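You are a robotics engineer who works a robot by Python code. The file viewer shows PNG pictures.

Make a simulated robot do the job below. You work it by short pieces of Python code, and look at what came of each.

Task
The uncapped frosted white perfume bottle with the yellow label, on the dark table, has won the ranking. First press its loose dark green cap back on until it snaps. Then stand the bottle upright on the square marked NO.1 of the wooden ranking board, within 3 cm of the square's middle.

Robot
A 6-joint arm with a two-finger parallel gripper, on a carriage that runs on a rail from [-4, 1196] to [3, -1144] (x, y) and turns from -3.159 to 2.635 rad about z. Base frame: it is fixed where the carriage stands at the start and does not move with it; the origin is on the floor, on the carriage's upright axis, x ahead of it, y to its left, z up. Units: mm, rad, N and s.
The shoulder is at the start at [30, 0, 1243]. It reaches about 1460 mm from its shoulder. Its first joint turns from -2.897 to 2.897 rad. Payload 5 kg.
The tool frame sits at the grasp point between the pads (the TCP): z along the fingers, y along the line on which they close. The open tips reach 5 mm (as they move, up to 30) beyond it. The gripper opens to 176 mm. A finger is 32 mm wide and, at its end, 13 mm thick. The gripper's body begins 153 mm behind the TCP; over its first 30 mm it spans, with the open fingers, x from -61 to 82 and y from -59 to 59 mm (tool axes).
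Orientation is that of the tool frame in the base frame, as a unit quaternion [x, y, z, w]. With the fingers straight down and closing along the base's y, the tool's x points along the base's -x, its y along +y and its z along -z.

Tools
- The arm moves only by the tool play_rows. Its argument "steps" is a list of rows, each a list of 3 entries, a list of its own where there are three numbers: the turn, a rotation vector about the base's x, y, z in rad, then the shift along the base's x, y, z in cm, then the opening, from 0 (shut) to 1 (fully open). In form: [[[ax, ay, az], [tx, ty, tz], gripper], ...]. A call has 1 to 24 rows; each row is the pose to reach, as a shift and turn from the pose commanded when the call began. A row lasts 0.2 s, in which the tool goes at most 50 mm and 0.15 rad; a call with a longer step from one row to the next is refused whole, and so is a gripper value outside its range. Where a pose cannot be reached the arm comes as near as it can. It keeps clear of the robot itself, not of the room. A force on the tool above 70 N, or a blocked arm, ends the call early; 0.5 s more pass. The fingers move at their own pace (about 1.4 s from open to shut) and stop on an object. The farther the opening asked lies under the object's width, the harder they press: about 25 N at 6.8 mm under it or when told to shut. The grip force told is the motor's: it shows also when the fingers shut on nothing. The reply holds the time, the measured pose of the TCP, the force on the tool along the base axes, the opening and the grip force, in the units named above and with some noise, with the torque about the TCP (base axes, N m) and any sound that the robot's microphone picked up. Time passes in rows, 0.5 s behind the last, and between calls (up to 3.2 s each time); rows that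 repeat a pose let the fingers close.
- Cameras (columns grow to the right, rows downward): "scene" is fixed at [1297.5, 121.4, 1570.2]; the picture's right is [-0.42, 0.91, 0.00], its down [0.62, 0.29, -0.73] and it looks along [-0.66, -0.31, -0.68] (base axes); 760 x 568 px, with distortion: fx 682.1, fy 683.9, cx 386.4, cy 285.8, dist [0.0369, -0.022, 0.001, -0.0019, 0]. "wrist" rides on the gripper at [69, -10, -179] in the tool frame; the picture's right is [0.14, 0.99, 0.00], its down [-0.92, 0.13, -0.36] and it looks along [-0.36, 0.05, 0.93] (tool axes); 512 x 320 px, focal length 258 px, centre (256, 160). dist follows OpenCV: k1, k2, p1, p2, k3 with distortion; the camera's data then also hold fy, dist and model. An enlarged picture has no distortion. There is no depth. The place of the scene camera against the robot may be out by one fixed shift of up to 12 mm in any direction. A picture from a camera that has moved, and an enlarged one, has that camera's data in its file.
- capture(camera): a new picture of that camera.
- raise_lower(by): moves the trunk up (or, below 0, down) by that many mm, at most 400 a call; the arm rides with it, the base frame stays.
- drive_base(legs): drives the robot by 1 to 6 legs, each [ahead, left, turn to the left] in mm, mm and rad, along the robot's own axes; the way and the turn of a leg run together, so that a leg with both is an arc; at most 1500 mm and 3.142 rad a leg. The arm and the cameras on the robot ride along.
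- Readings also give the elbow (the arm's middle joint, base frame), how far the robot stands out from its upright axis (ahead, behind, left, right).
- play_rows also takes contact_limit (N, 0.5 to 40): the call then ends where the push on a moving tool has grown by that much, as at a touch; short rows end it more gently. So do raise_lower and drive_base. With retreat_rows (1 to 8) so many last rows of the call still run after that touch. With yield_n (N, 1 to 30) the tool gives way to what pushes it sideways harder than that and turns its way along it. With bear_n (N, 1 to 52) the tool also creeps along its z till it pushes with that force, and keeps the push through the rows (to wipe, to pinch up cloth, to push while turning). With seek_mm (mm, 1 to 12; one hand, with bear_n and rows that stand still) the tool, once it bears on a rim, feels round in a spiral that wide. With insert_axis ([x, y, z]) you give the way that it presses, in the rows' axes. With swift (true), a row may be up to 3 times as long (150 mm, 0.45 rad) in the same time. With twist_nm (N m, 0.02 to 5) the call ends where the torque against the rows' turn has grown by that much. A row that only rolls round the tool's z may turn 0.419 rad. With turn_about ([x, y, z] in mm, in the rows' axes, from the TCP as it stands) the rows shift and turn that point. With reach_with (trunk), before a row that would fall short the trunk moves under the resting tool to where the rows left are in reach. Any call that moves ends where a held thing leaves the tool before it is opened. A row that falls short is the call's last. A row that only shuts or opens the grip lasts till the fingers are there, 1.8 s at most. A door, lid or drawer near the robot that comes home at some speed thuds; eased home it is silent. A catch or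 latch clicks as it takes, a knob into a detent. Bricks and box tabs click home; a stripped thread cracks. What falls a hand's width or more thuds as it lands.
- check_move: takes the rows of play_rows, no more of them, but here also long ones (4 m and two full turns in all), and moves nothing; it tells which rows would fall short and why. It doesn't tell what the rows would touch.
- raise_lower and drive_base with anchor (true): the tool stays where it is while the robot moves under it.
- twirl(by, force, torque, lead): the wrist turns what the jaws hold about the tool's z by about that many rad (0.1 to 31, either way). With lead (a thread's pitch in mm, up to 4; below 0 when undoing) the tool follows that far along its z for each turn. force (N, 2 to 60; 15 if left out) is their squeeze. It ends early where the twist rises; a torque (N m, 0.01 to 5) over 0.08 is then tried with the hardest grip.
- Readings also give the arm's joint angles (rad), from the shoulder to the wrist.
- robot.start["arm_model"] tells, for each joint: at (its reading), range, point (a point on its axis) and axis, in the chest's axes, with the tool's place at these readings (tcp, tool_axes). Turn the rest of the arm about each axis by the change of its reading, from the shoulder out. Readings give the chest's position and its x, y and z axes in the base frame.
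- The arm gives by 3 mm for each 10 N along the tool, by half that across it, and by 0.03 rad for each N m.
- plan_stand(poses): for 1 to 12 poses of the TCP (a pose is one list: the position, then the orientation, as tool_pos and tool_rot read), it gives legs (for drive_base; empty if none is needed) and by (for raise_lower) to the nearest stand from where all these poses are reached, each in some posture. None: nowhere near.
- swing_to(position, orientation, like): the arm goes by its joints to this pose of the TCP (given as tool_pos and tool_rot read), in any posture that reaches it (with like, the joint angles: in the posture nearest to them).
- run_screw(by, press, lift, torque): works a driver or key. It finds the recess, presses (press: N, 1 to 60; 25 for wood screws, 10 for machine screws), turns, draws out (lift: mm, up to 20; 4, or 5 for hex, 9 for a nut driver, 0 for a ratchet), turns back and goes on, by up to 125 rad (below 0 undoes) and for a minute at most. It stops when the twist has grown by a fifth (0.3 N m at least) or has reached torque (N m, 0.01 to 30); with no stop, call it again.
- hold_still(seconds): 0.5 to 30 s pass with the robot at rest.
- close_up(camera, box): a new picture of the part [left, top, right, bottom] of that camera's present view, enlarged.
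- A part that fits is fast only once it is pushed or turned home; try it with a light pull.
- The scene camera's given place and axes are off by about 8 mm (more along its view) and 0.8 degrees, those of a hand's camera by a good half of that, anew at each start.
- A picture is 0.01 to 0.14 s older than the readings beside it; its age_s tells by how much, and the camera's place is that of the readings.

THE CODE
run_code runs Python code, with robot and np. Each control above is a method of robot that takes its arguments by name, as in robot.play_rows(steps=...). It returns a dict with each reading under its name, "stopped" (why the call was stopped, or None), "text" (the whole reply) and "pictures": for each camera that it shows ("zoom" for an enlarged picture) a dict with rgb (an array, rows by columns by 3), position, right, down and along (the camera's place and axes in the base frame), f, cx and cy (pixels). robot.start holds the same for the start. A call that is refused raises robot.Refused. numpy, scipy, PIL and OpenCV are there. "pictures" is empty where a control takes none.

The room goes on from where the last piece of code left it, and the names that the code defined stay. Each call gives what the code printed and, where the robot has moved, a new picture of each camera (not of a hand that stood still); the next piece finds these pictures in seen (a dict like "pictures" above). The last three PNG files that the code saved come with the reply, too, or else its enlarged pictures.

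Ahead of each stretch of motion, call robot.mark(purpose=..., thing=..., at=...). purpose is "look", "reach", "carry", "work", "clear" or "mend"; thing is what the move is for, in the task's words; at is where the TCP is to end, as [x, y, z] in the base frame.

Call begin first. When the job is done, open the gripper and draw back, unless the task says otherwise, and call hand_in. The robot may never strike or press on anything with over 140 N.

Request:
begin()

```text
The code runs in /workdir/runs/start0.
time_s: 0.0
tool_pos: [366.8, -562.0, 1051.7]
tool_rot: [0.001, 1.0, 0.0, 0.001]
force: [-0.7, 0.2, 0.4]
torque: [-0.02, 0.01, 0.02]
gripper_width: 176.0
grasp_force: 0.1
joint angles: [1.03, 0.557, 0.0, 2.065, 0.0, 0.52, -1.03]
elbow: [226.7, -327.5, 1772.3]
trunk travel left (down, up): [-210.0, 140.0]
robot x, y, heading: [-0.9, -0.7, 0.001]
stands out: [434.0, 247.0, 1426.0, 1374.0]
chest position: [-0.3, -0.8, 1242.4]
chest axes: [[1.0, 0.0, 0.0], [0.0, 1.0, 0.0], [0.0, 0.0, 1.0]]
at 0 s; pictures: scene, wrist
```

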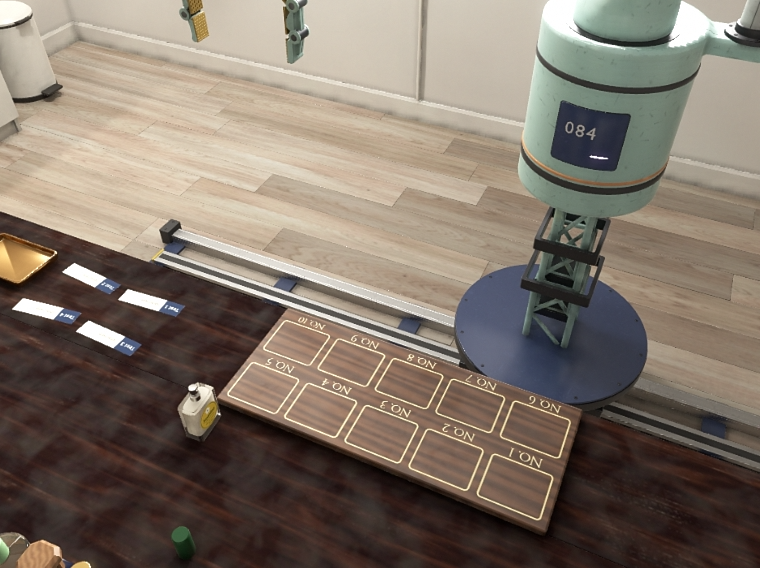

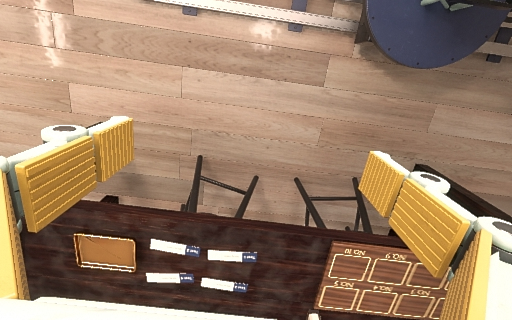

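```python
import numpy as np, cv2
from PIL import Image
print({k:v for k,v in robot.start.items() if k not in('pictures',)})
for c,p in robot.start['pictures'].items():
    print(c,{k:v for k,v in p.items() if k!='rgb'})
z1=robot.close_up(camera='scene',box=[140,360,260,450])
z2=robot.close_up(camera='scene',box=[130,490,234,568])
z3=robot.close_up(camera='scene',box=[430,420,610,555])
for z in (z1,z2,z3):
    print({k:v for k,v in z['pictures']['zoom'].items() if k!='rgb'})
```

```text
{'stopped': None, 'text': 'time_s: 0.0\ntool_pos: [366.8, -562.0, 1051.7]\ntool_rot: [0.001, 1.0, 0.0, 0.001]\nforce: [-0.7, 0.2, 0.4]\ntorque: [-0.02, 0.01, 0.02]\ngripper_width: 176.0\ngrasp_force: 0.1\njoint angles: [1.03, 0.557, 0.0, 2.065, 0.0, 0.52, -1.03]\nelbow: [226.7, -327.5, 1772.3]\ntrunk travel left (down, up): [-210.0, 140.0]\nrobot x, y, heading: [-0.9, -0.7, 0.001]\nstands out: [434.0, 247.0, 1426.0, 1374.0]\nchest position: [-0.3, -0.8, 1242.4]\nchest axes: [[1.0, 0.0, 0.0], [0.0, 1.0, 0.0], [0.0, 0.0, 1.0]]', 'time_s': 0.0, 'tool_pos': [366.8, -562.0, 1051.7], 'tool_rot': [0.001, 1.0, 0.0, 0.001], 'force': [-0.7, 0.2, 0.4], 'torque': [-0.02, 0.01, 0.02], 'gripper_width': 176.0, 'grasp_force': 0.1, 'joint angles': [1.03, 0.557, 0.0, 2.065, 0.0, 0.52, -1.03], 'elbow': [226.7, -327.5, 1772.3], 'trunk travel left (down, up)': [-210.0, 140.0], 'robot x, y, heading': [-0.9, -0.7, 0.001], 'stands out': [434.0, 247.0, 1426.0, 1374.0], 'chest position': [-0.3, -0.8, 1242.4], 'chest axes': [[1.0, 0.0, 0.0], [0.0, 1.0, 0.0], [0.0, 0.0, 1.0]], 'arm_model': {'at': [1.03044, 0.55746, 0.0, 2.06385, -0.00017, 0.52028, -1.03027], 'range': [[-2.86234, 2.86234], [-1.46608, 2.05949], [0.0, 0.0], [0.03491, 2.56563], [-2.86234, 2.86234], [-2.00713, 2.00713], [-3.00197, 3.00197]], 'point': [[30.0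, 0.0, -178.0], [30.0, 0.0, 0.0], [83.0, -88.4, 165.4], [226.4, -327.5, 527.4], [285.0, -425.2, 419.2], [366.8, -561.5, 141.6], [366.8, -561.5, 71.6]], 'axis': [[0.0, 0.0, -1.0], [0.8576, 0.5144, 0.0], [0.0, 0.0, 0.0], [0.8576, 0.5144, 0.0], [0.2557, -0.4263, -0.8677], [0.8575, 0.5145, -0.0001], [-0.0001, 0.0, -1.0]], 'slides': [False, False, False, False, False, False, False], 'tcp': [366.7, -561.5, -191.4], 'tool_axes': [[-1.0, 0.0, 0.0001], [0.0, 1.0, 0.0], [-0.0001, 0.0, -1.0]]}}
scene {'position': array([1297.5,  121.4, 1570.2]), 'right': array([-0.4213,  0.9069,  0.    ]), 'down': array([ 0.6169,  0.2865, -0.733 ]), 'along': array([-0.6648, -0.3088, -0.6802]), 'f': 682.1, 'cx': 386.4, 'cy': 285.8, 'fy': 683.9, 'dist': array([ 0.0369, -0.022 ,  0.001 , -0.0019,  0.    ]), 'model': 'radial', 'age_s': 0.029}
wrist {'position': array([ 296.8, -571.5, 1229.4]), 'right': array([-0.1392,  0.9903,  0.0013]), 'down': array([0.9228, 0.1292, 0.363 ]), 'along': array([ 0.3593,  0.0517, -0.9318]), 'f': 258.3, 'cx': 256.0, 'cy': 160.0, 'age_s': 0.053}
{'position': array([1297.5,  121.4, 1570.2]), 'right': array([-0.4213,  0.9069,  0.    ]), 'down': array([ 0.6169,  0.2865, -0.733 ]), 'along': array([-0.6648, -0.3088, -0.6802]), 'f': 4329.0, 'cx': 1555.4, 'cy': -466.0, 'age_s': 0.029}
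{'position': array([1297.5,  121.4, 1570.2]), 'right': array([-0.4213,  0.9069,  0.    ]), 'down': array([ 0.6169,  0.2865, -0.733 ]), 'along': array([-0.6648, -0.3088, -0.6802]), 'f': 5016.5, 'cx': 1867.7, 'cy': -1483.1, 'age_s': 0.029}
{'position': array([1297.5,  121.4, 1570.2]), 'right': array([-0.4213,  0.9069,  0.    ]), 'down': array([ 0.6169,  0.2865, -0.733 ]), 'along': array([-0.6648, -0.3088, -0.6802]), 'f': 2890.2, 'cx': -184.5, 'cy': -563.3, 'age_s': 0.029}
at 0 s; pictures: 002_zoom.png, 003_zoom.png, 004_zoom.png
```

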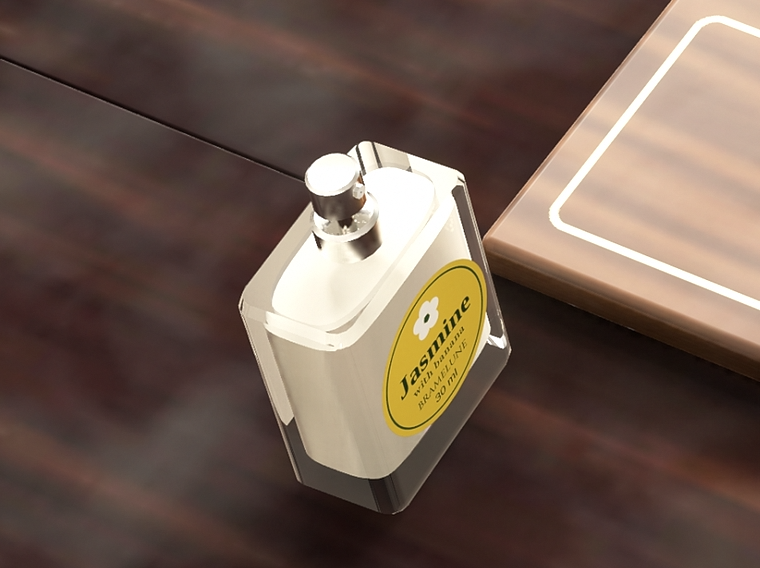

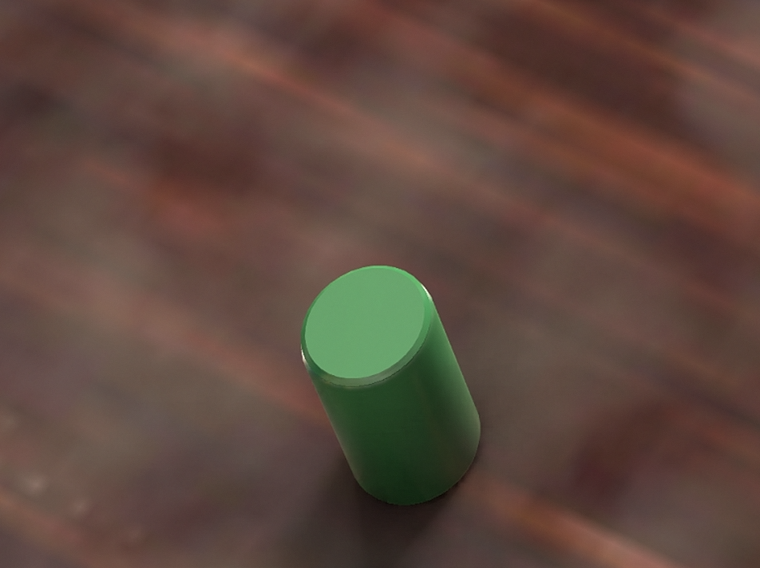

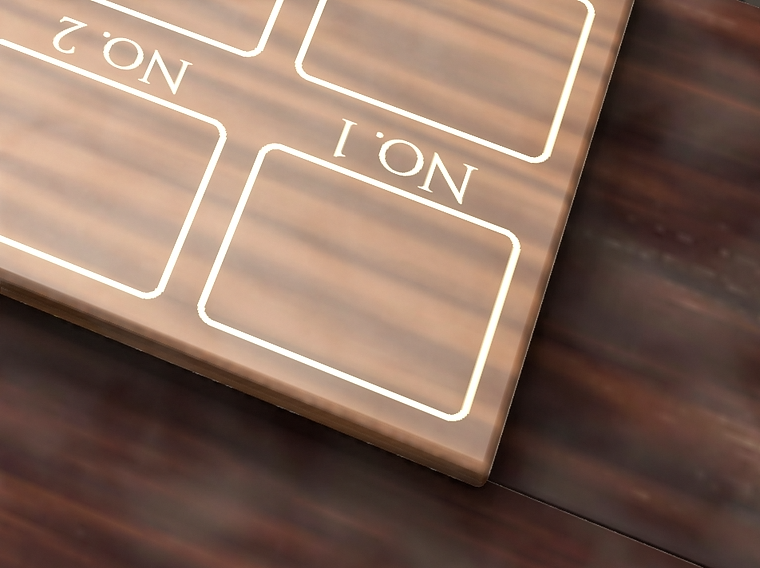

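```python
S0=robot.start['pictures']['scene']; W0=robot.start['pictures']['wrist']
Zb=z1['pictures']['zoom'];Zc=z2['pictures']['zoom'];Zn=z3['pictures']['zoom']
a=robot.close_up(camera='scene',box=[0,220,200,370])['pictures']['zoom']
b=robot.close_up(camera='wrist',box=[130,220,280,314])['pictures']['zoom']
c=robot.close_up(camera='wrist',box=[290,226,440,320])['pictures']['zoom']
def ray(p,u,v):
    if 'dist' in p:
        K=np.array([[p['f'],0,p['cx']],[0,p['fy'],p['cy']],[0,0,1]])
        x,y=cv2.undistortPoints(np.array([[[u,v]]],float),K,np.array(p['dist']))[0,0]
    else:
        x=(u-p['cx'])/p['f'];y=(v-p['cy'])/p['f']
    d=x*np.array(p['right'])+y*np.array(p['down'])+np.array(p['along'])
    return np.array(p['position']),d/np.linalg.norm(d)
def onz(p,u,v,z):
    o,d=ray(p,u,v);return o+d*(z-o[2])/d[2]
def tri(*obs):
    A=np.zeros((3,3));B=np.zeros(3);rs=[]
    for p,u,v in obs:
        o,d=ray(p,u,v);M=np.eye(3)-np.outer(d,d);A+=M;B+=M@o;rs.append((o,M))
    X=np.linalg.solve(A,B)
    return X,[round(float(np.linalg.norm(M@(X-o))),2) for o,M in rs]
def proj(p,X):
    X=np.atleast_2d(X)-np.array(p['position'])
    x=X@np.array(p['right']);y=X@np.array(p['down']);z=X@np.array(p['along'])
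    if 'dist' in p:
        K=np.array([[p['f'],0,p['cx']],[0,p['fy'],p['cy']],[0,0,1]])
        return cv2.projectPoints(np.c_[x,y,z],np.zeros(3),np.zeros(3),K,np.array(p['dist']))[0][:,0]
    return np.c_[p['f']*x/z+p['cx'],p['f']*y/z+p['cy']]
np.set_printoptions(precision=3,suppress=True)
print(b['rgb'].shape)
```

```text
(320, 512, 3)
at 0 s; pictures: 005_zoom.png, 006_zoom.png, 007_zoom.png
```

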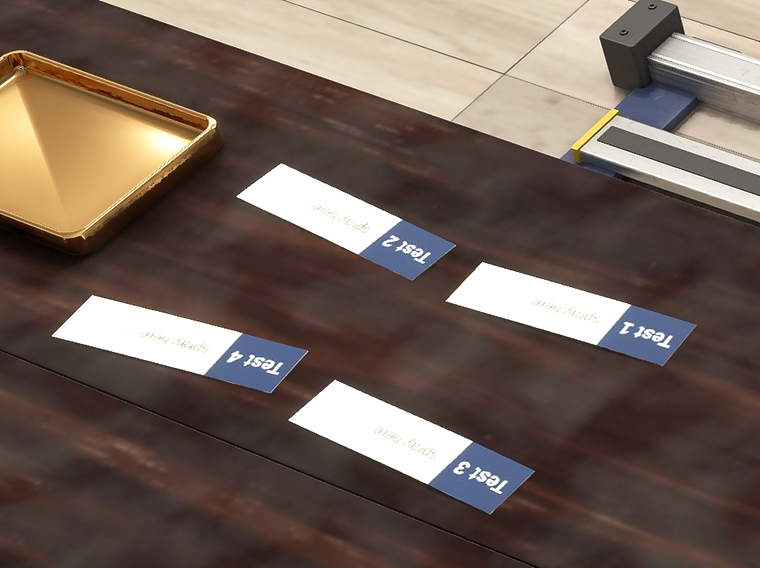

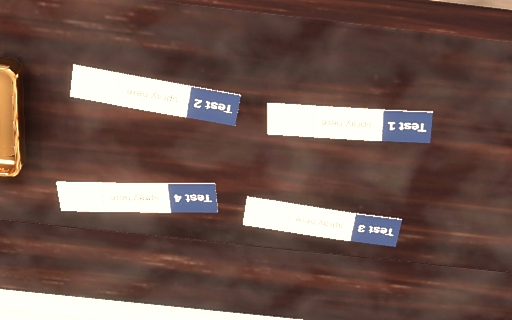

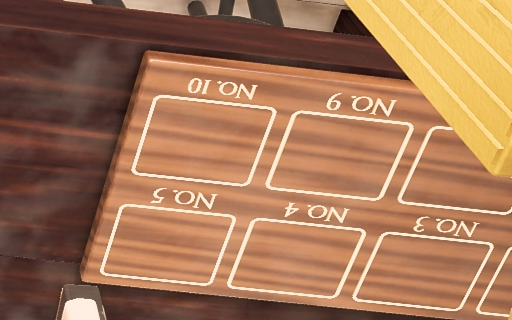

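```python
prs=[((281,164),(73,65)),((236,197),(70,95)),((457,244),(240,95)),((414,280),(236,126)),
((482,262),(267,103)),((446,301),(267,135)),((697,325),(433,111)),((665,366),(430,143)),
((93,295),(57,181)),((52,335),(60,211)),((308,350),(216,184)),((271,393),(217,213)),
((335,380),(247,197)),((289,420),(243,225)),((535,471),(403,219)),((492,514),(396,247))]
for p,q in prs: print(*tri((a,*p),(b,*q)))
for zt in (740,750,760):
    print(zt,'cap base',onz(Zc,417,447,zt),'bottle',[onz(Zb,*p,zt) for p in [(300,482),(395,515),(512,355)]],'no1',onz(Zn,360,280,zt+18))
```

```text
[ 695.896 -754.792  769.87 ] [10.03, 10.03]
[ 721.664 -757.61   768.727] [10.33, 10.33]
[ 703.352 -645.726  769.971] [8.5, 8.5]
[ 729.818 -647.056  769.549] [8.77, 8.77]
[ 707.591 -627.891  769.694] [8.5, 8.5]
[ 734.138 -625.805  769.449] [8.3, 8.3]
[ 698.196 -518.571  768.95 ] [7.12, 7.12]
[ 724.665 -516.293  768.711] [6.53, 6.53]
[ 797.764 -767.424  768.024] [10.51, 10.51]
[ 824.084 -764.975  768.192] [9.84, 9.84]
[ 783.27  -658.221  768.659] [9.39, 9.39]
[ 809.486 -655.618  767.974] [8.63, 8.63]
[ 791.885 -636.053  768.197] [8.84, 8.84]
[ 818.209 -637.15   767.968] [8.81, 8.81]
[ 796.225 -526.285  767.524] [7.82, 7.82]
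[ 822.601 -527.33   767.41 ] [7.22, 7.22]
740 cap base [1033.818 -276.203  740.   ] bottle [array([ 895.069, -381.29 ,  740.   ]), array([ 893.269, -356.305,  740.   ]), array([ 845.256, -357.995,  740.   ])] no1 [784.991  72.027 758.   ]
750 cap base [1036.994 -271.414  750.   ] bottle [array([ 899.916, -375.235,  750.   ]), array([ 898.138, -350.551,  750.   ]), array([ 850.703, -352.22 ,  750.   ])] no1 [791.301  72.635 768.   ]
760 cap base [1040.17  -266.625  760.   ] bottle [array([ 904.763, -369.18 ,  760.   ]), array([ 903.007, -344.797,  760.   ]), array([ 856.15 , -346.446,  760.   ])] no1 [797.611  73.243 778.   ]
at 0 s; pictures: none, as the robot has not moved
```

```python
f0=robot.close_up(camera='scene',box=[165,0,325,120])['pictures']['zoom']
wl=robot.close_up(camera='wrist',box=[0,110,200,235])['pictures']['zoom']
wr=robot.close_up(camera='wrist',box=[300,145,512,278])['pictures']['zoom']
print(robot.check_move(steps=[[[0,0,0],[43.3,18.7,-6],0.4],[[0,0,0],[67,29,-15],0.35],[[0,0,0],[67,29,-24],0.35],[[0,0,0],[51,20,-14],0.35],[[0,0,0],[43,63,-20],0.35]])['text'])
```

```text
every row is in reach
at 0 s; pictures: scene, wrist, 008_zoom.png, 009_zoom.png, 010_zoom.png
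```

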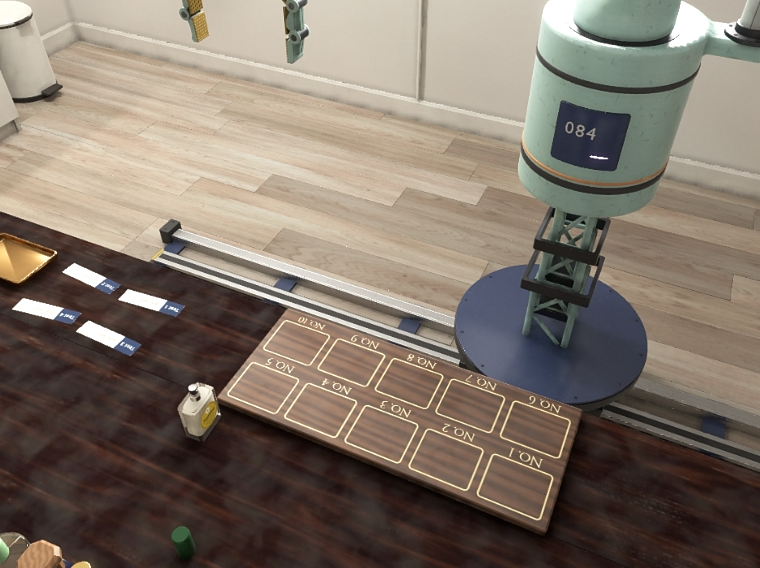

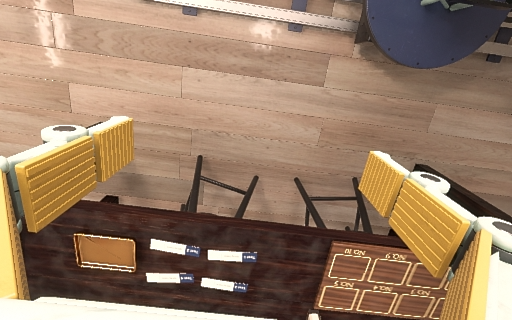

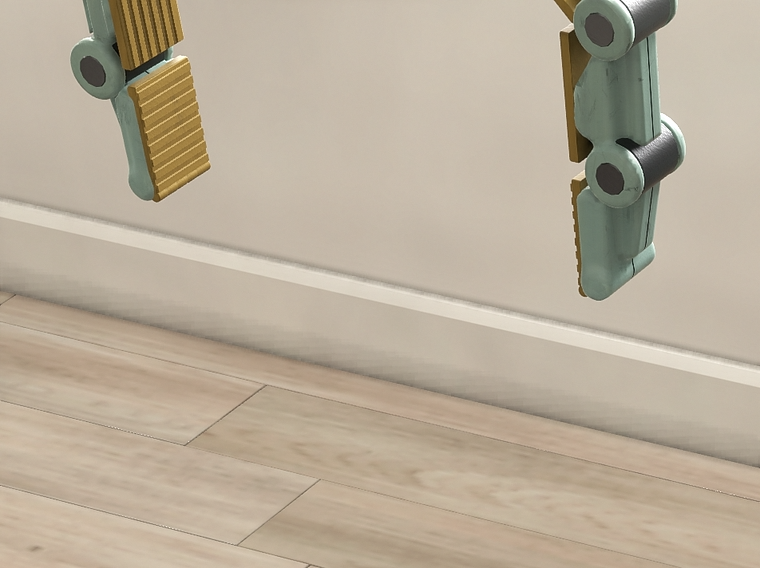

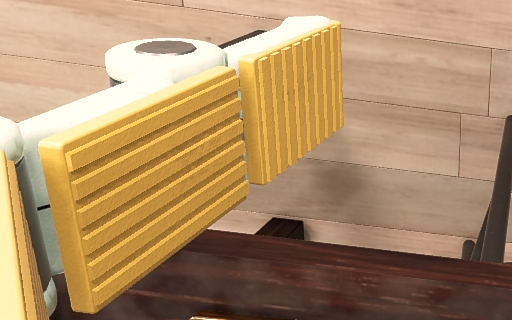

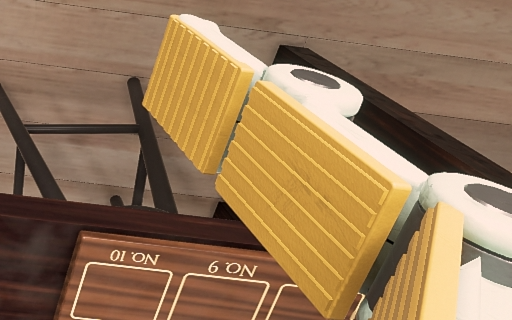

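```python
from scipy.spatial.transform import Rotation as Rot
T0=np.array(robot.start['tool_pos']);R0=Rot.from_quat(robot.start['tool_rot']).as_matrix()
for y in(-88,88):
    for x in(-15,15):
        X=T0+R0@np.array([x,y,5]);print(x,y,X,proj(f0,X),proj(wl if y<0 else wr,X))
print(tri((f0,157,201),(wl,343,126)),tri((f0,211,167),(wl,341,21)),tri((f0,581,295),(wr,142,104)))
print(onz(S0,550,337,100),onz(S0,550,337,130),onz(S0,550,337,160))
```

```text
-15 -88 [ 381.634 -650.03  1046.73 ] [[200.792 264.697]] [[353.343 134.153]]
15 -88 [ 351.634 -649.97  1046.67 ] [[248.394 233.398]] [[350.992  35.985]]
-15 88 [ 381.986 -474.03  1046.73 ] [[612.071 356.419]] [[150.997 111.255]]
15 88 [ 351.986 -473.97  1046.67 ] [[654.868 322.092]] [[178.489  27.168]]
(array([ 378.377, -656.112, 1063.2  ]), [10.47, 10.47]) (array([ 347.762, -654.064, 1065.469]), [9.86, 9.86]) (array([ 373.187, -487.934, 1063.454]), [1.87, 1.87])
[-142.14  -18.82  100.  ] [-112.764  -15.958  130.   ] [-83.387 -13.097 160.   ]
at 0 s; pictures: none, as the robot has not moved
```

```python
cmd=dict(p=np.array([366.8,-562.0,1051.7]),g=1.0)
log=[]
def sm(t): return t*t*(3-2*t)
def show(r):
    print({k:r[k] for k in ('stopped','time_s','tool_pos','tool_rot','force','torque','gripper_width','grasp_force')})
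    t=[l for l in r['text'].split('\n') if not any(l.startswith(k) for k in ('time_s','tool_pos','tool_rot','force','torque','gripper_width','grasp_force','joint angles','elbow','trunk travel','robot x','stands out','chest'))]
    if t: print(t)
def go(p,g=None,via=None,vmax=42,n=None,rot=(0,0,0),**kw):
    p=np.array(p,float);p0=cmd['p'];g0=cmd['g'];g=g0 if g is None else g
    ctr=[p0]+[np.array(v,float) for v in (via or [])]+[p]
    ts=np.linspace(0,1,400)
    def bez(t):
        P=np.array(ctr)
        while len(P)>1:P=(1-t)*P[:-1]+t*P[1:]
        return P[0]
    C=np.array([bez(t) for t in ts]);s=np.r_[0,np.cumsum(np.linalg.norm(np.diff(C,axis=0),axis=1))]+ts*1e-9
    n=n or int(min(24,max(3,np.ceil(1.5*s[-1]/vmax))))
    rows=[]
    for i in range(1,n+1):
        u=sm(i/n);q=np.array([np.interp(u*s[-1],s,C[:,k]) for k in range(3)])
        rows.append([[float(x*u) for x in rot],[float(x) for x in (q-p0)/10],float(g0+(g-g0)*u)])
    r=robot.play_rows(steps=rows,**kw)
    cmd['p']=p if r['stopped'] is None else np.array(r['tool_pos']);cmd['g']=g
    log.append(r);show(r);return r
robot.mark(purpose='reach',thing='dark green cap',at=[830,-365,975])
r1=go([830,-365,975],g=0.4)
```

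```text
{'stopped': None, 'time_s': 4.3, 'tool_pos': [830.8, -364.1, 974.9], 'tool_rot': [0.0, 1.0, 0.002, -0.001], 'force': [0.2, 1.0, -0.6], 'torque': [0.0, 0.0, -0.01], 'gripper_width': 70.1, 'grasp_force': 0.1}
["joints allow a turn about the tool's z of: [3.316, -2.443]"]
at 4 s; pictures: scene, wrist
```

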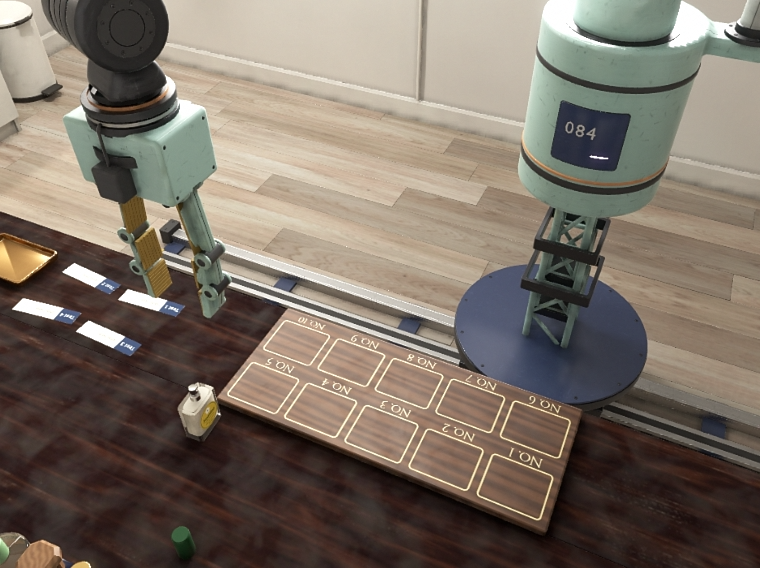

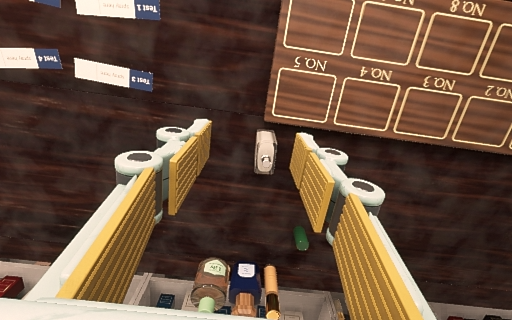

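```python
S1=seen['scene'];W1=seen['wrist']
def cu(cam,box):
    r=robot.close_up(camera=cam,box=box);p=r['pictures']['zoom']
    for k in('tool_pos','tool_rot'):
        if k in r:p[k]=r[k]
    return p
def save(p,name,s=1):
    im=p['rgb'] if isinstance(p,dict) else p
    Image.fromarray(cv2.resize(np.ascontiguousarray(im).astype(np.uint8),None,fx=s,fy=s,interpolation=cv2.INTER_CUBIC)).save(name)
w1b=cu('wrist',[220,123,310,180]);w1c=cu('wrist',[258,211,344,265]);w1s=cu('wrist',[0,0,176,110]);w1n=cu('wrist',[256,0,512,160]);w1f=cu('wrist',[180,100,340,200])
f1=cu('scene',[120,230,250,327])
def stack(ps,name,s=2):
    Image.fromarray(np.vstack([cv2.resize(np.ascontiguousarray(p['rgb']).astype(np.uint8),None,fx=s,fy=s,interpolation=cv2.INTER_CUBIC) for p in ps])).save(name)
save(w1b,'a.png',2);save(w1c,'b.png',2);save(f1,'c.png')
for p in(W1,w1b,w1c,w1s,w1n):print({k:v for k,v in p.items() if k!='rgb'})
```

```text
{'position': array([ 761.1, -375.8, 1153.9]), 'right': array([-0.137,  0.991,  0.003]), 'down': array([0.923, 0.127, 0.362]), 'along': array([ 0.358,  0.052, -0.932]), 'f': 258.3, 'cx': 256.0, 'cy': 160.0, 'age_s': 0.033}
{'position': array([ 761.1, -375.8, 1153.9]), 'right': array([-0.137,  0.991,  0.003]), 'down': array([0.923, 0.127, 0.362]), 'along': array([ 0.358,  0.052, -0.932]), 'f': 1450.2, 'cx': 205.5, 'cy': 207.7, 'age_s': 0.033}
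{'position': array([ 761.1, -375.8, 1153.9]), 'right': array([-0.137,  0.991,  0.003]), 'down': array([0.923, 0.127, 0.362]), 'along': array([ 0.358,  0.052, -0.932]), 'f': 1530.8, 'cx': -10.7, 'cy': -302.2, 'age_s': 0.033}
{'position': array([ 761.1, -375.8, 1153.9]), 'right': array([-0.137,  0.991,  0.003]), 'down': array([0.923, 0.127, 0.362]), 'along': array([ 0.358,  0.052, -0.932]), 'f': 751.5, 'cx': 744.7, 'cy': 465.5, 'age_s': 0.033}
{'position': array([ 761.1, -375.8, 1153.9]), 'right': array([-0.137,  0.991,  0.003]), 'down': array([0.923, 0.127, 0.362]), 'along': array([ 0.358,  0.052, -0.932]), 'f': 516.6, 'cx': 0.0, 'cy': 320.0, 'age_s': 0.033}
at 4 s; pictures: a.png, b.png, c.png
```

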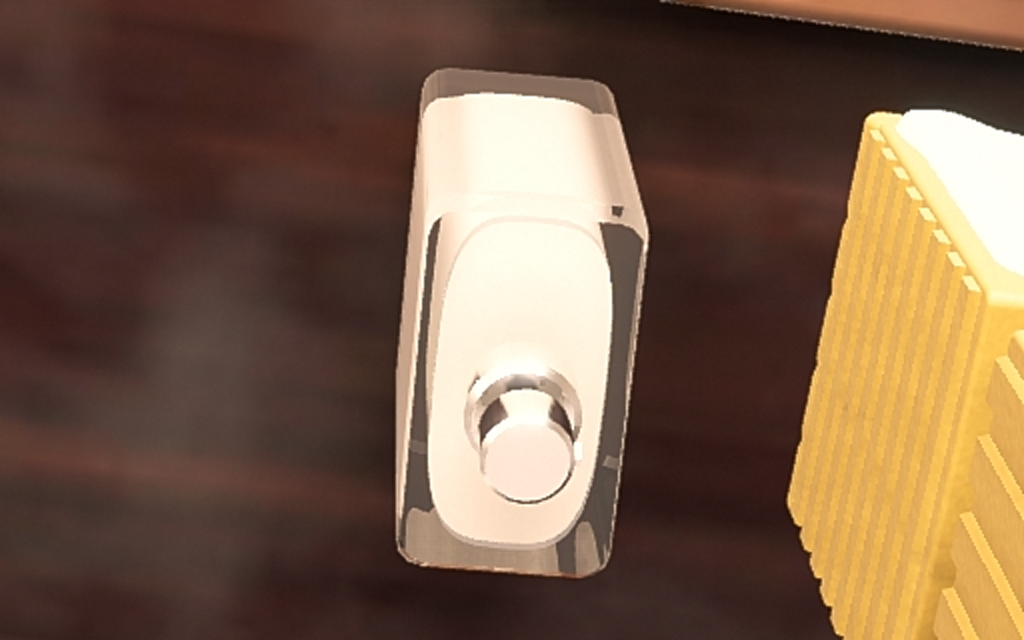

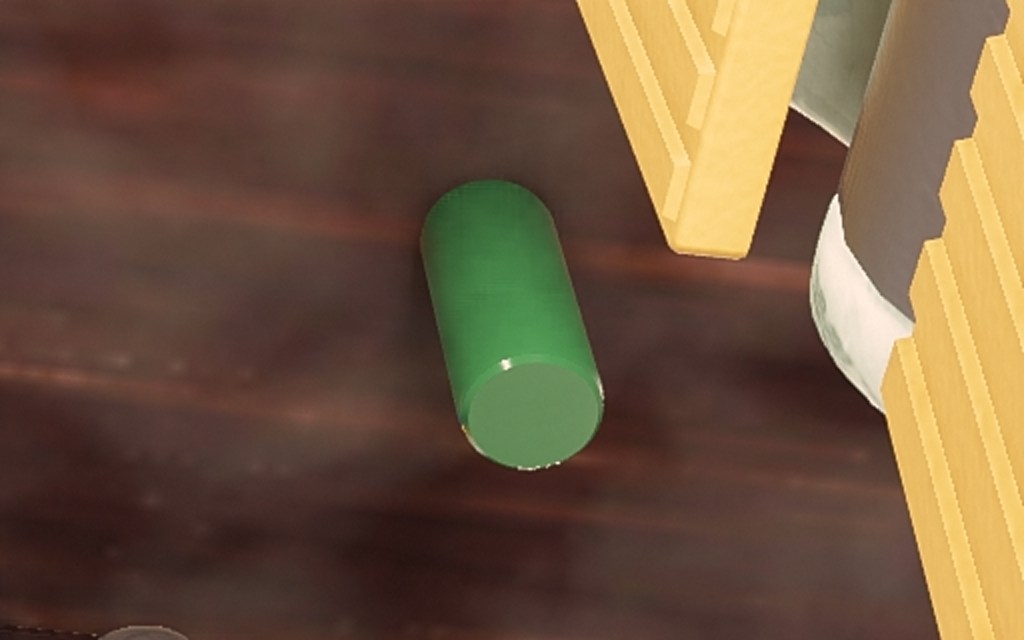

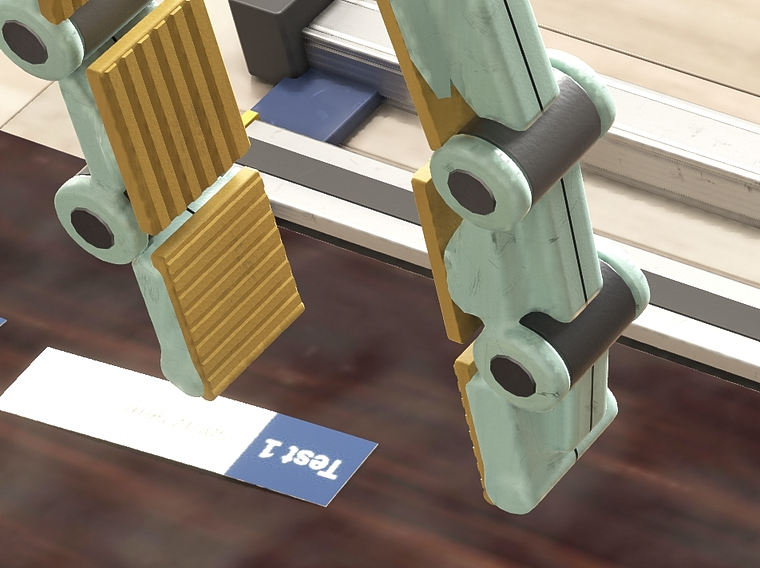

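```python
save(w1s,'a2.png',2);save(w1n,'b2.png',2);save(w1f,'c2.png',2)
```

```text
at 4 s; pictures: a2.png, b2.png, c2.png
```

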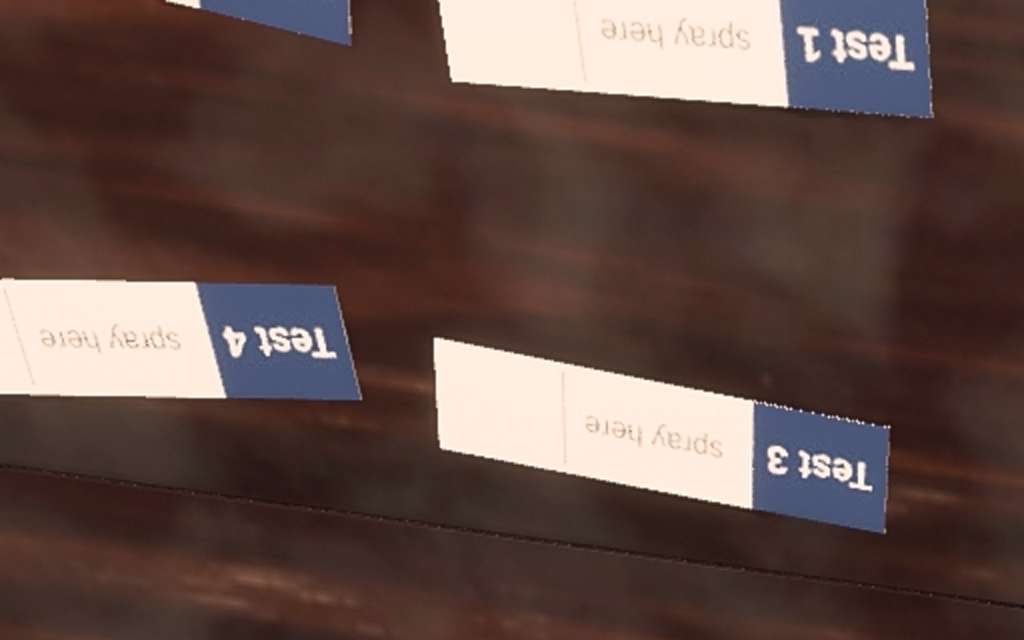

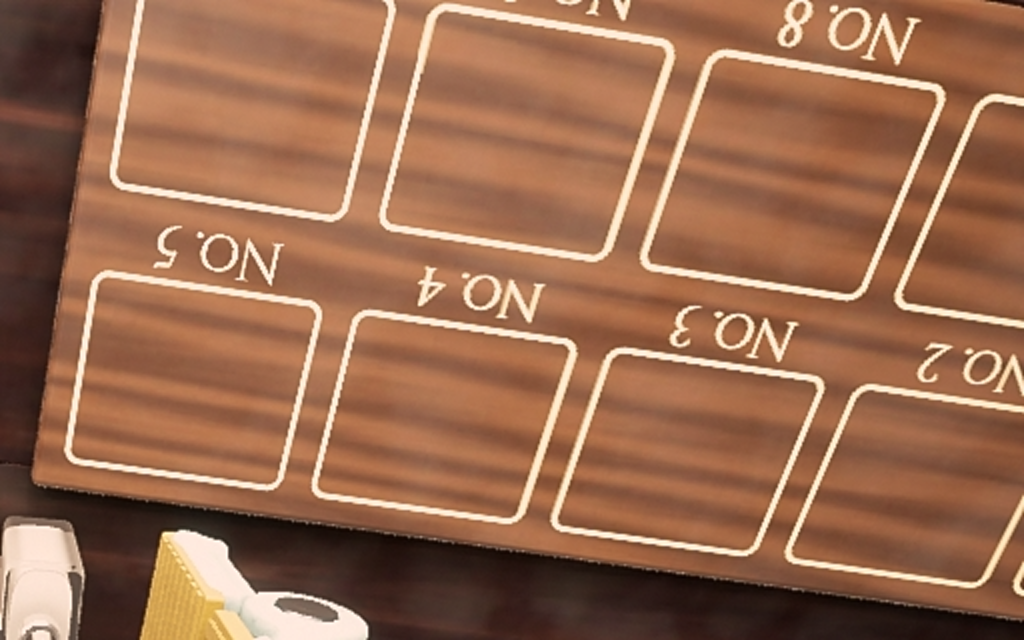

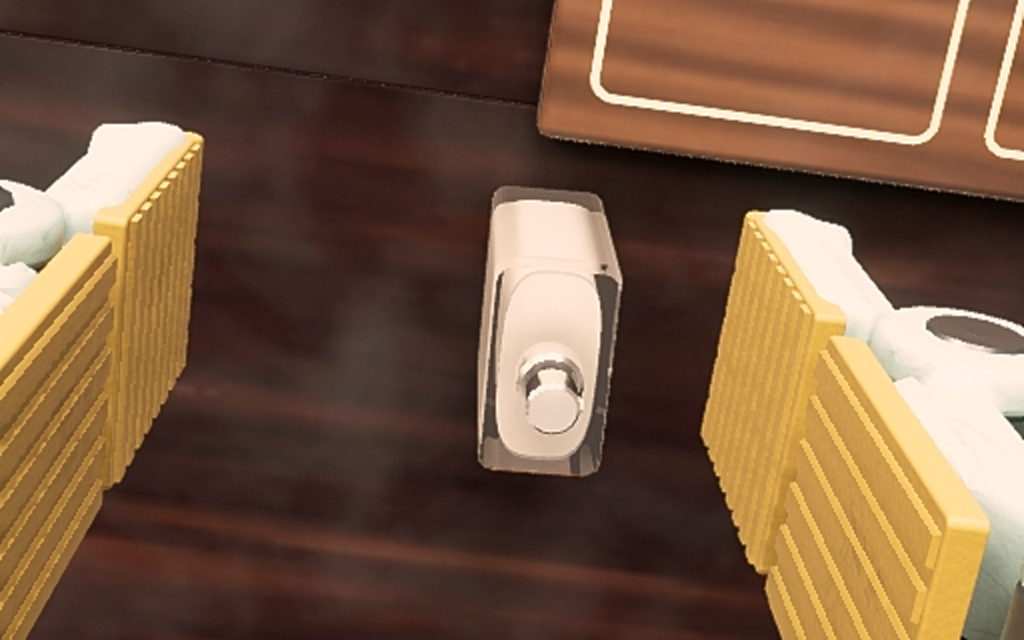

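```python
sb=cu('scene',[250,300,490,480]);save(sb,'a.png',1.5);save(c,'b.png',2)
```

```text
at 4 s; pictures: a.png, b.png
```

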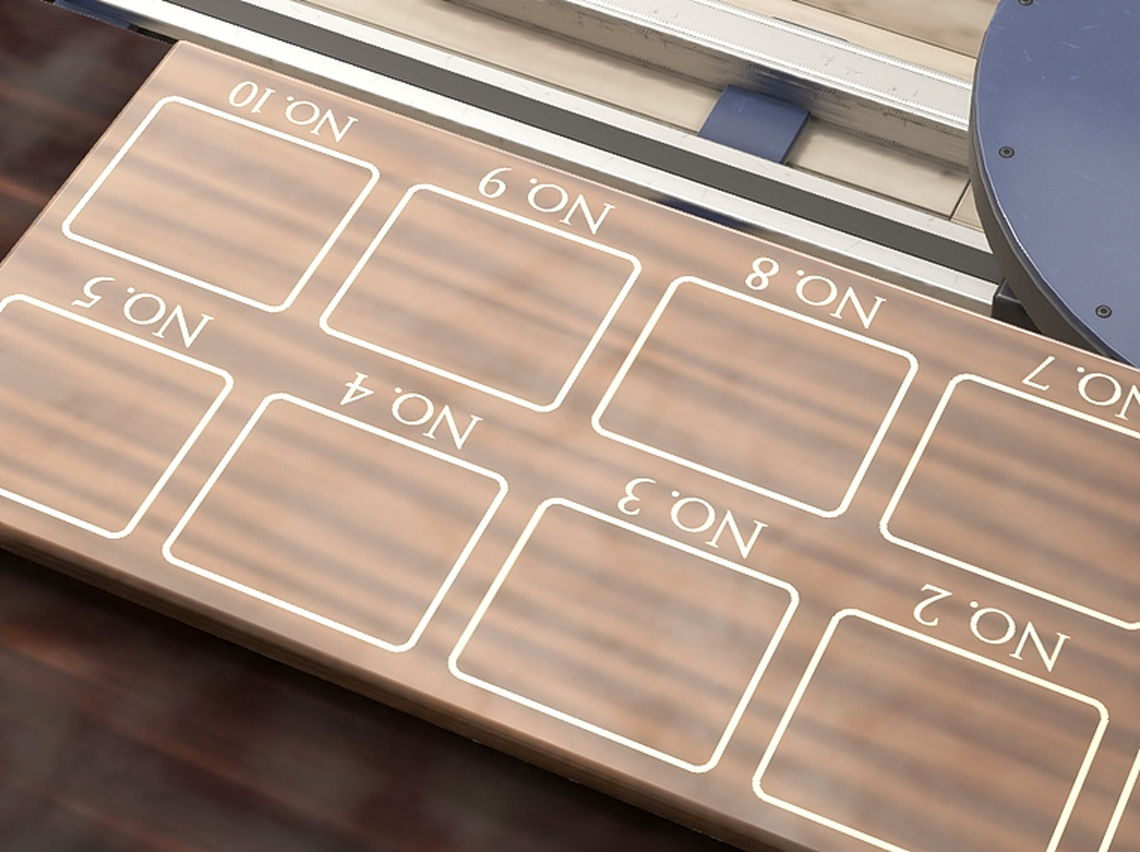

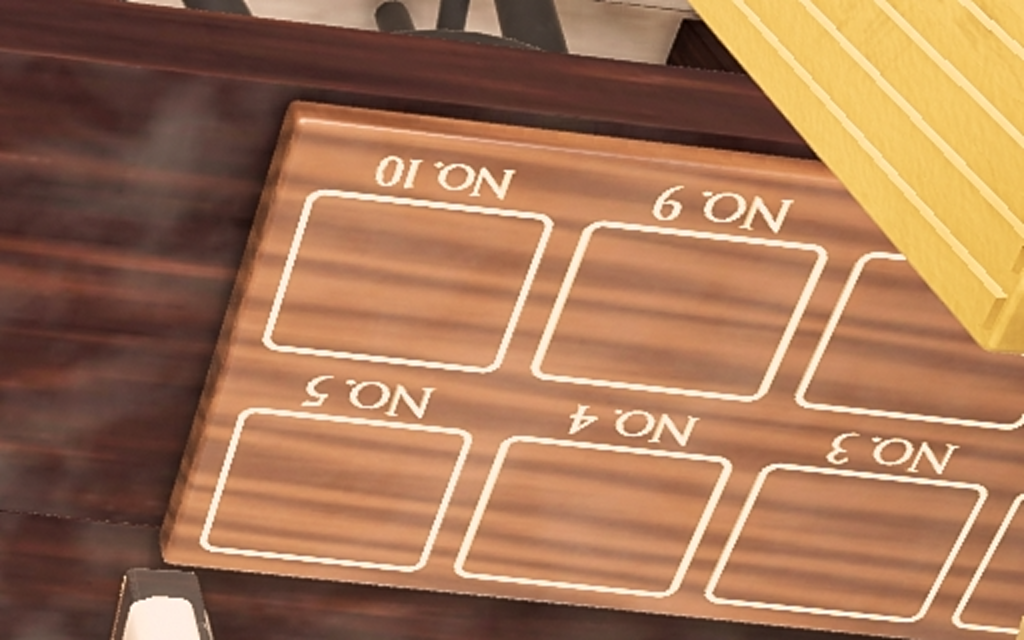

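```python
from scipy.optimize import least_squares
# observation: (name, picture, u, v, station(None=scene), sigma px)
OBS=[]
def ob(n,p,u,v,st,s=1,sig=1.0): OBS.append((n,p,u/s,v/s,st,sig))
for i,(p,q) in enumerate(prs): ob(f't{i}',a,*p,None);ob(f't{i}',b,*q,0)
for i,q in {3:(351,45),5:(452,81),7:(932,118),10:(335,287),11:(361,400),12:(434,338),13:(440,449),14:(890,427),15:(885,533)}.items(): ob(f't{i}',w1s,*q,1,2)
for n,q in {'b10':(304,112),'b9':(550,198),'b8':(818,291),'b5':(147,309),'b4':(412,408),'b3':(692,514),'b2':(992,626)}.items(): ob(n,sb,*q,None,1.5)
for n,q in {'b10':(457,179),'b9':(730,210),'b5':(371,397),'b4':(635,425),'b3':(895,453)}.items(): ob(n,c,*q,0,2)
for n,q in {'b8':(848,33),'b5':(222,255),'b4':(483,294),'b3':(736,333),'b2':(981,370)}.items(): ob(n,w1n,*q,1,2)
ob('spray',Zb,331,174,None);ob('spray',w1b,527,461,1,2)
ob('cap',Zc,366,322,None);ob('cap',w1c,533,414,1,2)
# pad tip corners: (opening key, sx, sy, picture,u,v, station, is scene)
PAD=[(176,-1,-1,f0,157,201,0,1),(176,1,-1,f0,211,167,0,1),(176,-1,1,f0,581,295,0,1),
(176,-1,-1,wl,343,126,0,0),(176,1,-1,wl,341,21,0,0),(176,-1,1,wr,142,104,0,0),(176,1,1,wr,171,15,0,0),
(70.1,-1,-1,f1,214,398,1,1),(70.1,1,-1,f1,304,311,1,1),(70.1,-1,1,f1,484,500,1,1),
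(70.1,1,-1,w1f,203/2,137/2,1,0),(70.1,-1,-1,w1f,187/2,366/2,1,0),(70.1,1,1,w1f,747/2,213/2,1,0),(70.1,-1,1,w1f,702/2,436/2,1,0)]
ST={0:W0,1:W1}
def camR(p): 
    M=np.c_[p['right'],p['down'],p['along']];U,_,V=np.linalg.svd(M);return U@V
# nominal mount from readings
Rs=[];ts=[]
for W,r in((W0,robot.start),(W1,r1)):
    Rt=Rot.from_quat(r['tool_rot']).as_matrix();Rs.append(Rt.T@camR(W));ts.append(Rt.T@(W['position']-np.array(r['tool_pos'])))
print(ts,[Rot.from_matrix(x).as_rotvec() for x in Rs])
Rm=Rot.from_matrix(Rs).mean().as_matrix();tm=np.mean(ts,0)
def toolpose(st):
    Rt=camR(ST[st])@Rm.T;return ST[st]['position']-Rt@tm,Rt
def fit(verbose=True):
    global SOL
    names=sorted({o[0] for o in OBS});ops=sorted({p[0] for p in PAD});sts=sorted(ST)
    X0=[tri(*[(o[1],o[2],o[3]) for o in OBS if o[0]==n])[0] for n in names]
    x0=np.r_[np.zeros(12),750,765,15,0,[5 if o>170 else 25 for o in ops],np.zeros(6*len(sts)),np.ravel(X0)]
    def un(x):
        k=16+len(ops);d=dict(s=x[:6],w=x[6:12],zt=x[12],zb=x[13],hw=x[14],dy=x[15],tip=dict(zip(ops,x[16:k])),st=dict(zip(sts,x[k:k+6*len(sts)].reshape(-1,6))))
        d['P']=dict(zip(names,x[k+6*len(sts):].reshape(-1,3)));return d
    def res(x):
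        d=un(x);out=[]
        TP={}
        for s in sts:
            t,R=toolpose(s);TP[s]=(t+d['st'][s][:3],Rot.from_rotvec(d['st'][s][3:]).as_matrix()@R)
        C={None:(S0['position']+d['s'][:3],Rot.from_rotvec(d['s'][3:]).as_matrix()@camR(S0))}
        for s in sts:
            t,R=TP[s];C[s]=(t+R@(tm+d['w'][:3]),R@Rot.from_rotvec(d['w'][3:]).as_matrix()@Rm)
        def pr(p,s,X):
            o,R=C[s];q=R.T@(X-o);return np.array([p['f']*q[0]/q[2]+p['cx'],p['f']*q[1]/q[2]+p['cy']])
        for n,p,u,v,s,sig in OBS: out+=list((pr(p,s,d['P'][n])-[u,v])/sig)
        for op,sx,sy,p,u,v,s,sc in PAD:
            t,R=TP[s];X=t+R@np.array([sx*d['hw'],sy*(op/2+d['dy']),d['tip'][op]])
            out+=list((pr(p,None if sc else s,X)-[u,v])/1.5)
        for n in names:
            if n[0]=='t' and n[1].isdigit():out.append((d['P'][n][2]-d['zt'])/0.2)
            if n[0]=='b' and n[1].isdigit():out.append((d['P'][n][2]-d['zb'])/0.2)
        out+=list(d['s'][:3]/10)+list(d['s'][3:]/0.012)+list(d['w'][:3]/4)+list(d['w'][3:]/0.007)+[(d['tip'][176]-4.5)/1.0,d['dy']/1]
        for s in sts: out+=list(d['st'][s][:3]/0.3)+list(d['st'][s][3:]/0.001)
        d['C']=C;d['TP']=TP;res.d=d
        return np.array(out)
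    s=least_squares(res,x0,x_scale='jac',loss='soft_l1',f_scale=2);e=res(s.x);SOL=res.d
    if verbose:
        print('rms',np.sqrt(np.mean(e**2)),'max',np.abs(e).max())
        for k in('s','w','zt','zb','hw','dy','tip','st'):print(k,SOL[k])
        print({n:v for n,v in SOL['P'].items() if not n[1].isdigit()})
        print('pad res',e[2*len(OBS):2*len(OBS)+2*len(PAD)].round(1))
fit()
def cor(p,st=None):
    q=dict(p)
    if st=='new':
        Rt=camR(p)@Rm.T;t=p['position']-Rt@tm;o=t+Rt@(tm+SOL['w'][:3]);R=Rt@Rot.from_rotvec(SOL['w'][3:]).as_matrix()@Rm
    else:o,R=SOL['C'][st]
    q.update(position=o,right=R[:,0],down=R[:,1],along=R[:,2]);return q
print('no1',onz(cor(Zn),361,279,SOL['zb']))
```

```text
[array([  69.625,   -9.64 , -177.84 ]), array([  70.058,  -10.984, -178.906])] [array([-0.305, -0.263,  1.412]), array([-0.305, -0.268,  1.415])]
rms 0.4718944020672094 max 1.6516653992131676
s [ -8.175   0.725 -13.704   0.006  -0.008  -0.004]
w [-2.412  3.986 -1.859 -0.001  0.002 -0.001]
zt 759.3314952038373
zb 772.2033034080563
hw 15.839137696424391
dy 0.498549576565366
tip {70.1: np.float64(28.929330658614123), 176: np.float64(4.503833574851912)}
st {0: array([ 0.066, -0.082,  0.092, -0.001, -0.   , -0.001]), 1: array([-0.059,  0.081, -0.082,  0.001,  0.   ,  0.001])}
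{'cap': array([1042.179, -251.691,  801.477]), 'spray': array([ 886.407, -339.937,  844.313])}
pad res [ 1.1  0.3 -0.7  0.7 -1.  -0.6  0.6  0.4 -0.2  1.1  0.5 -0.2 -0.  -0.2
 -0.5  1.7  0.4 -1.   0.4 -0.6 -0.   0.1 -0.8  0.1  0.1 -0.3  0.1 -0.7]
no1 [803.033  81.743 772.203]
at 4 s; pictures: none, as the robot has not moved
```

```python
tm=np.array([69.3,-9.75,-179.]);al=-tm/np.linalg.norm(tm);rt=np.array([0.1392,0.9903,0]);rt-=al*(al@rt);rt/=np.linalg.norm(rt);Rm=np.c_[rt,np.cross(al,rt),al];print(Rm.T)
fit();print([ (t,Rot.from_matrix(R).as_quat()) for t,R in SOL['TP'].values()])
def circ(cn,r,n=60): 
    t=np.linspace(0,2*np.pi,n);return np.array(cn)+np.c_[r*np.cos(t),r*np.sin(t),0*t]
def rect(cn,w,d,yaw):
    R=Rot.from_rotvec([0,0,yaw]).as_matrix();return np.array(cn)+np.array([[w,d,0],[-w,d,0],[-w,-d,0],[w,-d,0],[w,d,0]])/2@R.T
def over(p,curves,name,s=2,crop=None):
    im=cv2.resize(np.ascontiguousarray(p['rgb']).astype(np.uint8),None,fx=s,fy=s,interpolation=cv2.INTER_CUBIC)
    cols=[(255,0,0),(0,120,255),(255,0,255),(0,220,220),(255,160,0),(0,255,0)]
    for i,C in enumerate(curves): cv2.polylines(im,[np.round((proj(p,C)*s-0.5)*16).astype(np.int32)],False,cols[i%6],1,cv2.LINE_AA,4)
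    if crop: im=im[int(crop[1]*s):int(crop[3]*s),int(crop[0]*s):int(crop[2]*s)]
    Image.fromarray(im).save(name)
B=SOL['P']['spray'];Cp=SOL['P']['cap'];zt=SOL['zt']
def at(P,z):return [P[0],P[1],z]
for z in(818,821,824):print(z,[onz(cor(w1b,1),u/2,v/2,z)[:2] for u,v in[(647,245),(611,555),(397,545),(415,566),(585,578)]])
cv=[circ(B,5.3),circ(at(B,831),6.9),circ(at(B,822),6.9),rect(at(B,820),50,26.5,-0.02),rect(at(B,zt),50,26.5,-0.02)]
over(cor(Zb),cv,'a.png',2,[200,110,560,540]);over(cor(w1b,1),cv,'b.png')
over(cor(Zc),[circ(Cp,9.7),circ(at(Cp,Cp[2]-1),10.7),circ(at(Cp,zt),10.7)],'c.png',2,[250,230,550,530])
```

```text
[[ 0.139  0.99  -0.   ]
 [-0.922  0.13  -0.364]
 [-0.361  0.051  0.931]]
rms 0.47047314443603866 max 1.6421503456933806
s [ -9.179   0.077 -14.465   0.006  -0.008  -0.004]
w [-1.517  3.361 -1.167 -0.001  0.002 -0.   ]
zt 758.6492504291015
zb 771.502795123384
hw 15.836202464266956
dy 0.49410438396256406
tip {70.1: np.float64(28.830920859268186), 176: np.float64(4.458270521620821)}
st {0: array([ 0.064, -0.076,  0.101, -0.001, -0.   , -0.001]), 1: array([-0.056,  0.076, -0.09 ,  0.001,  0.   ,  0.001])}
{'cap': array([1041.235, -252.386,  800.78 ]), 'spray': array([ 885.481, -340.61 ,  843.632])}
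pad res [ 1.1  0.3 -0.7  0.6 -1.  -0.5  0.6  0.3 -0.2  1.2  0.4 -0.2 -0.  -0.1
 -0.5  1.6  0.4 -1.1  0.4 -0.6 -0.   0.1 -0.8  0.1  0.2 -0.3  0.1 -0.8]
[(array([ 365.918, -561.637, 1050.416]), array([ 0.001,  1.   ,  0.   , -0.   ])), (array([ 829.944, -365.745,  974.668]), array([ 0.001,  1.   ,  0.001, -0.001]))]
818 [array([ 865.47 , -327.735]), array([ 906.794, -325.375]), array([ 909.12 , -352.481]), array([ 911.693, -349.818]), array([ 910.404, -328.136])]
821 [array([ 864.554, -328.134]), array([ 905.511, -325.794]), array([ 907.816, -352.66 ]), array([ 910.366, -350.02 ]), array([ 909.088, -328.531])]
824 [array([ 863.639, -328.532]), array([ 904.228, -326.214]), array([ 906.512, -352.838]), array([ 909.04 , -350.222]), array([ 907.773, -328.926])]
at 4 s; pictures: a.png, b.png, c.png
```

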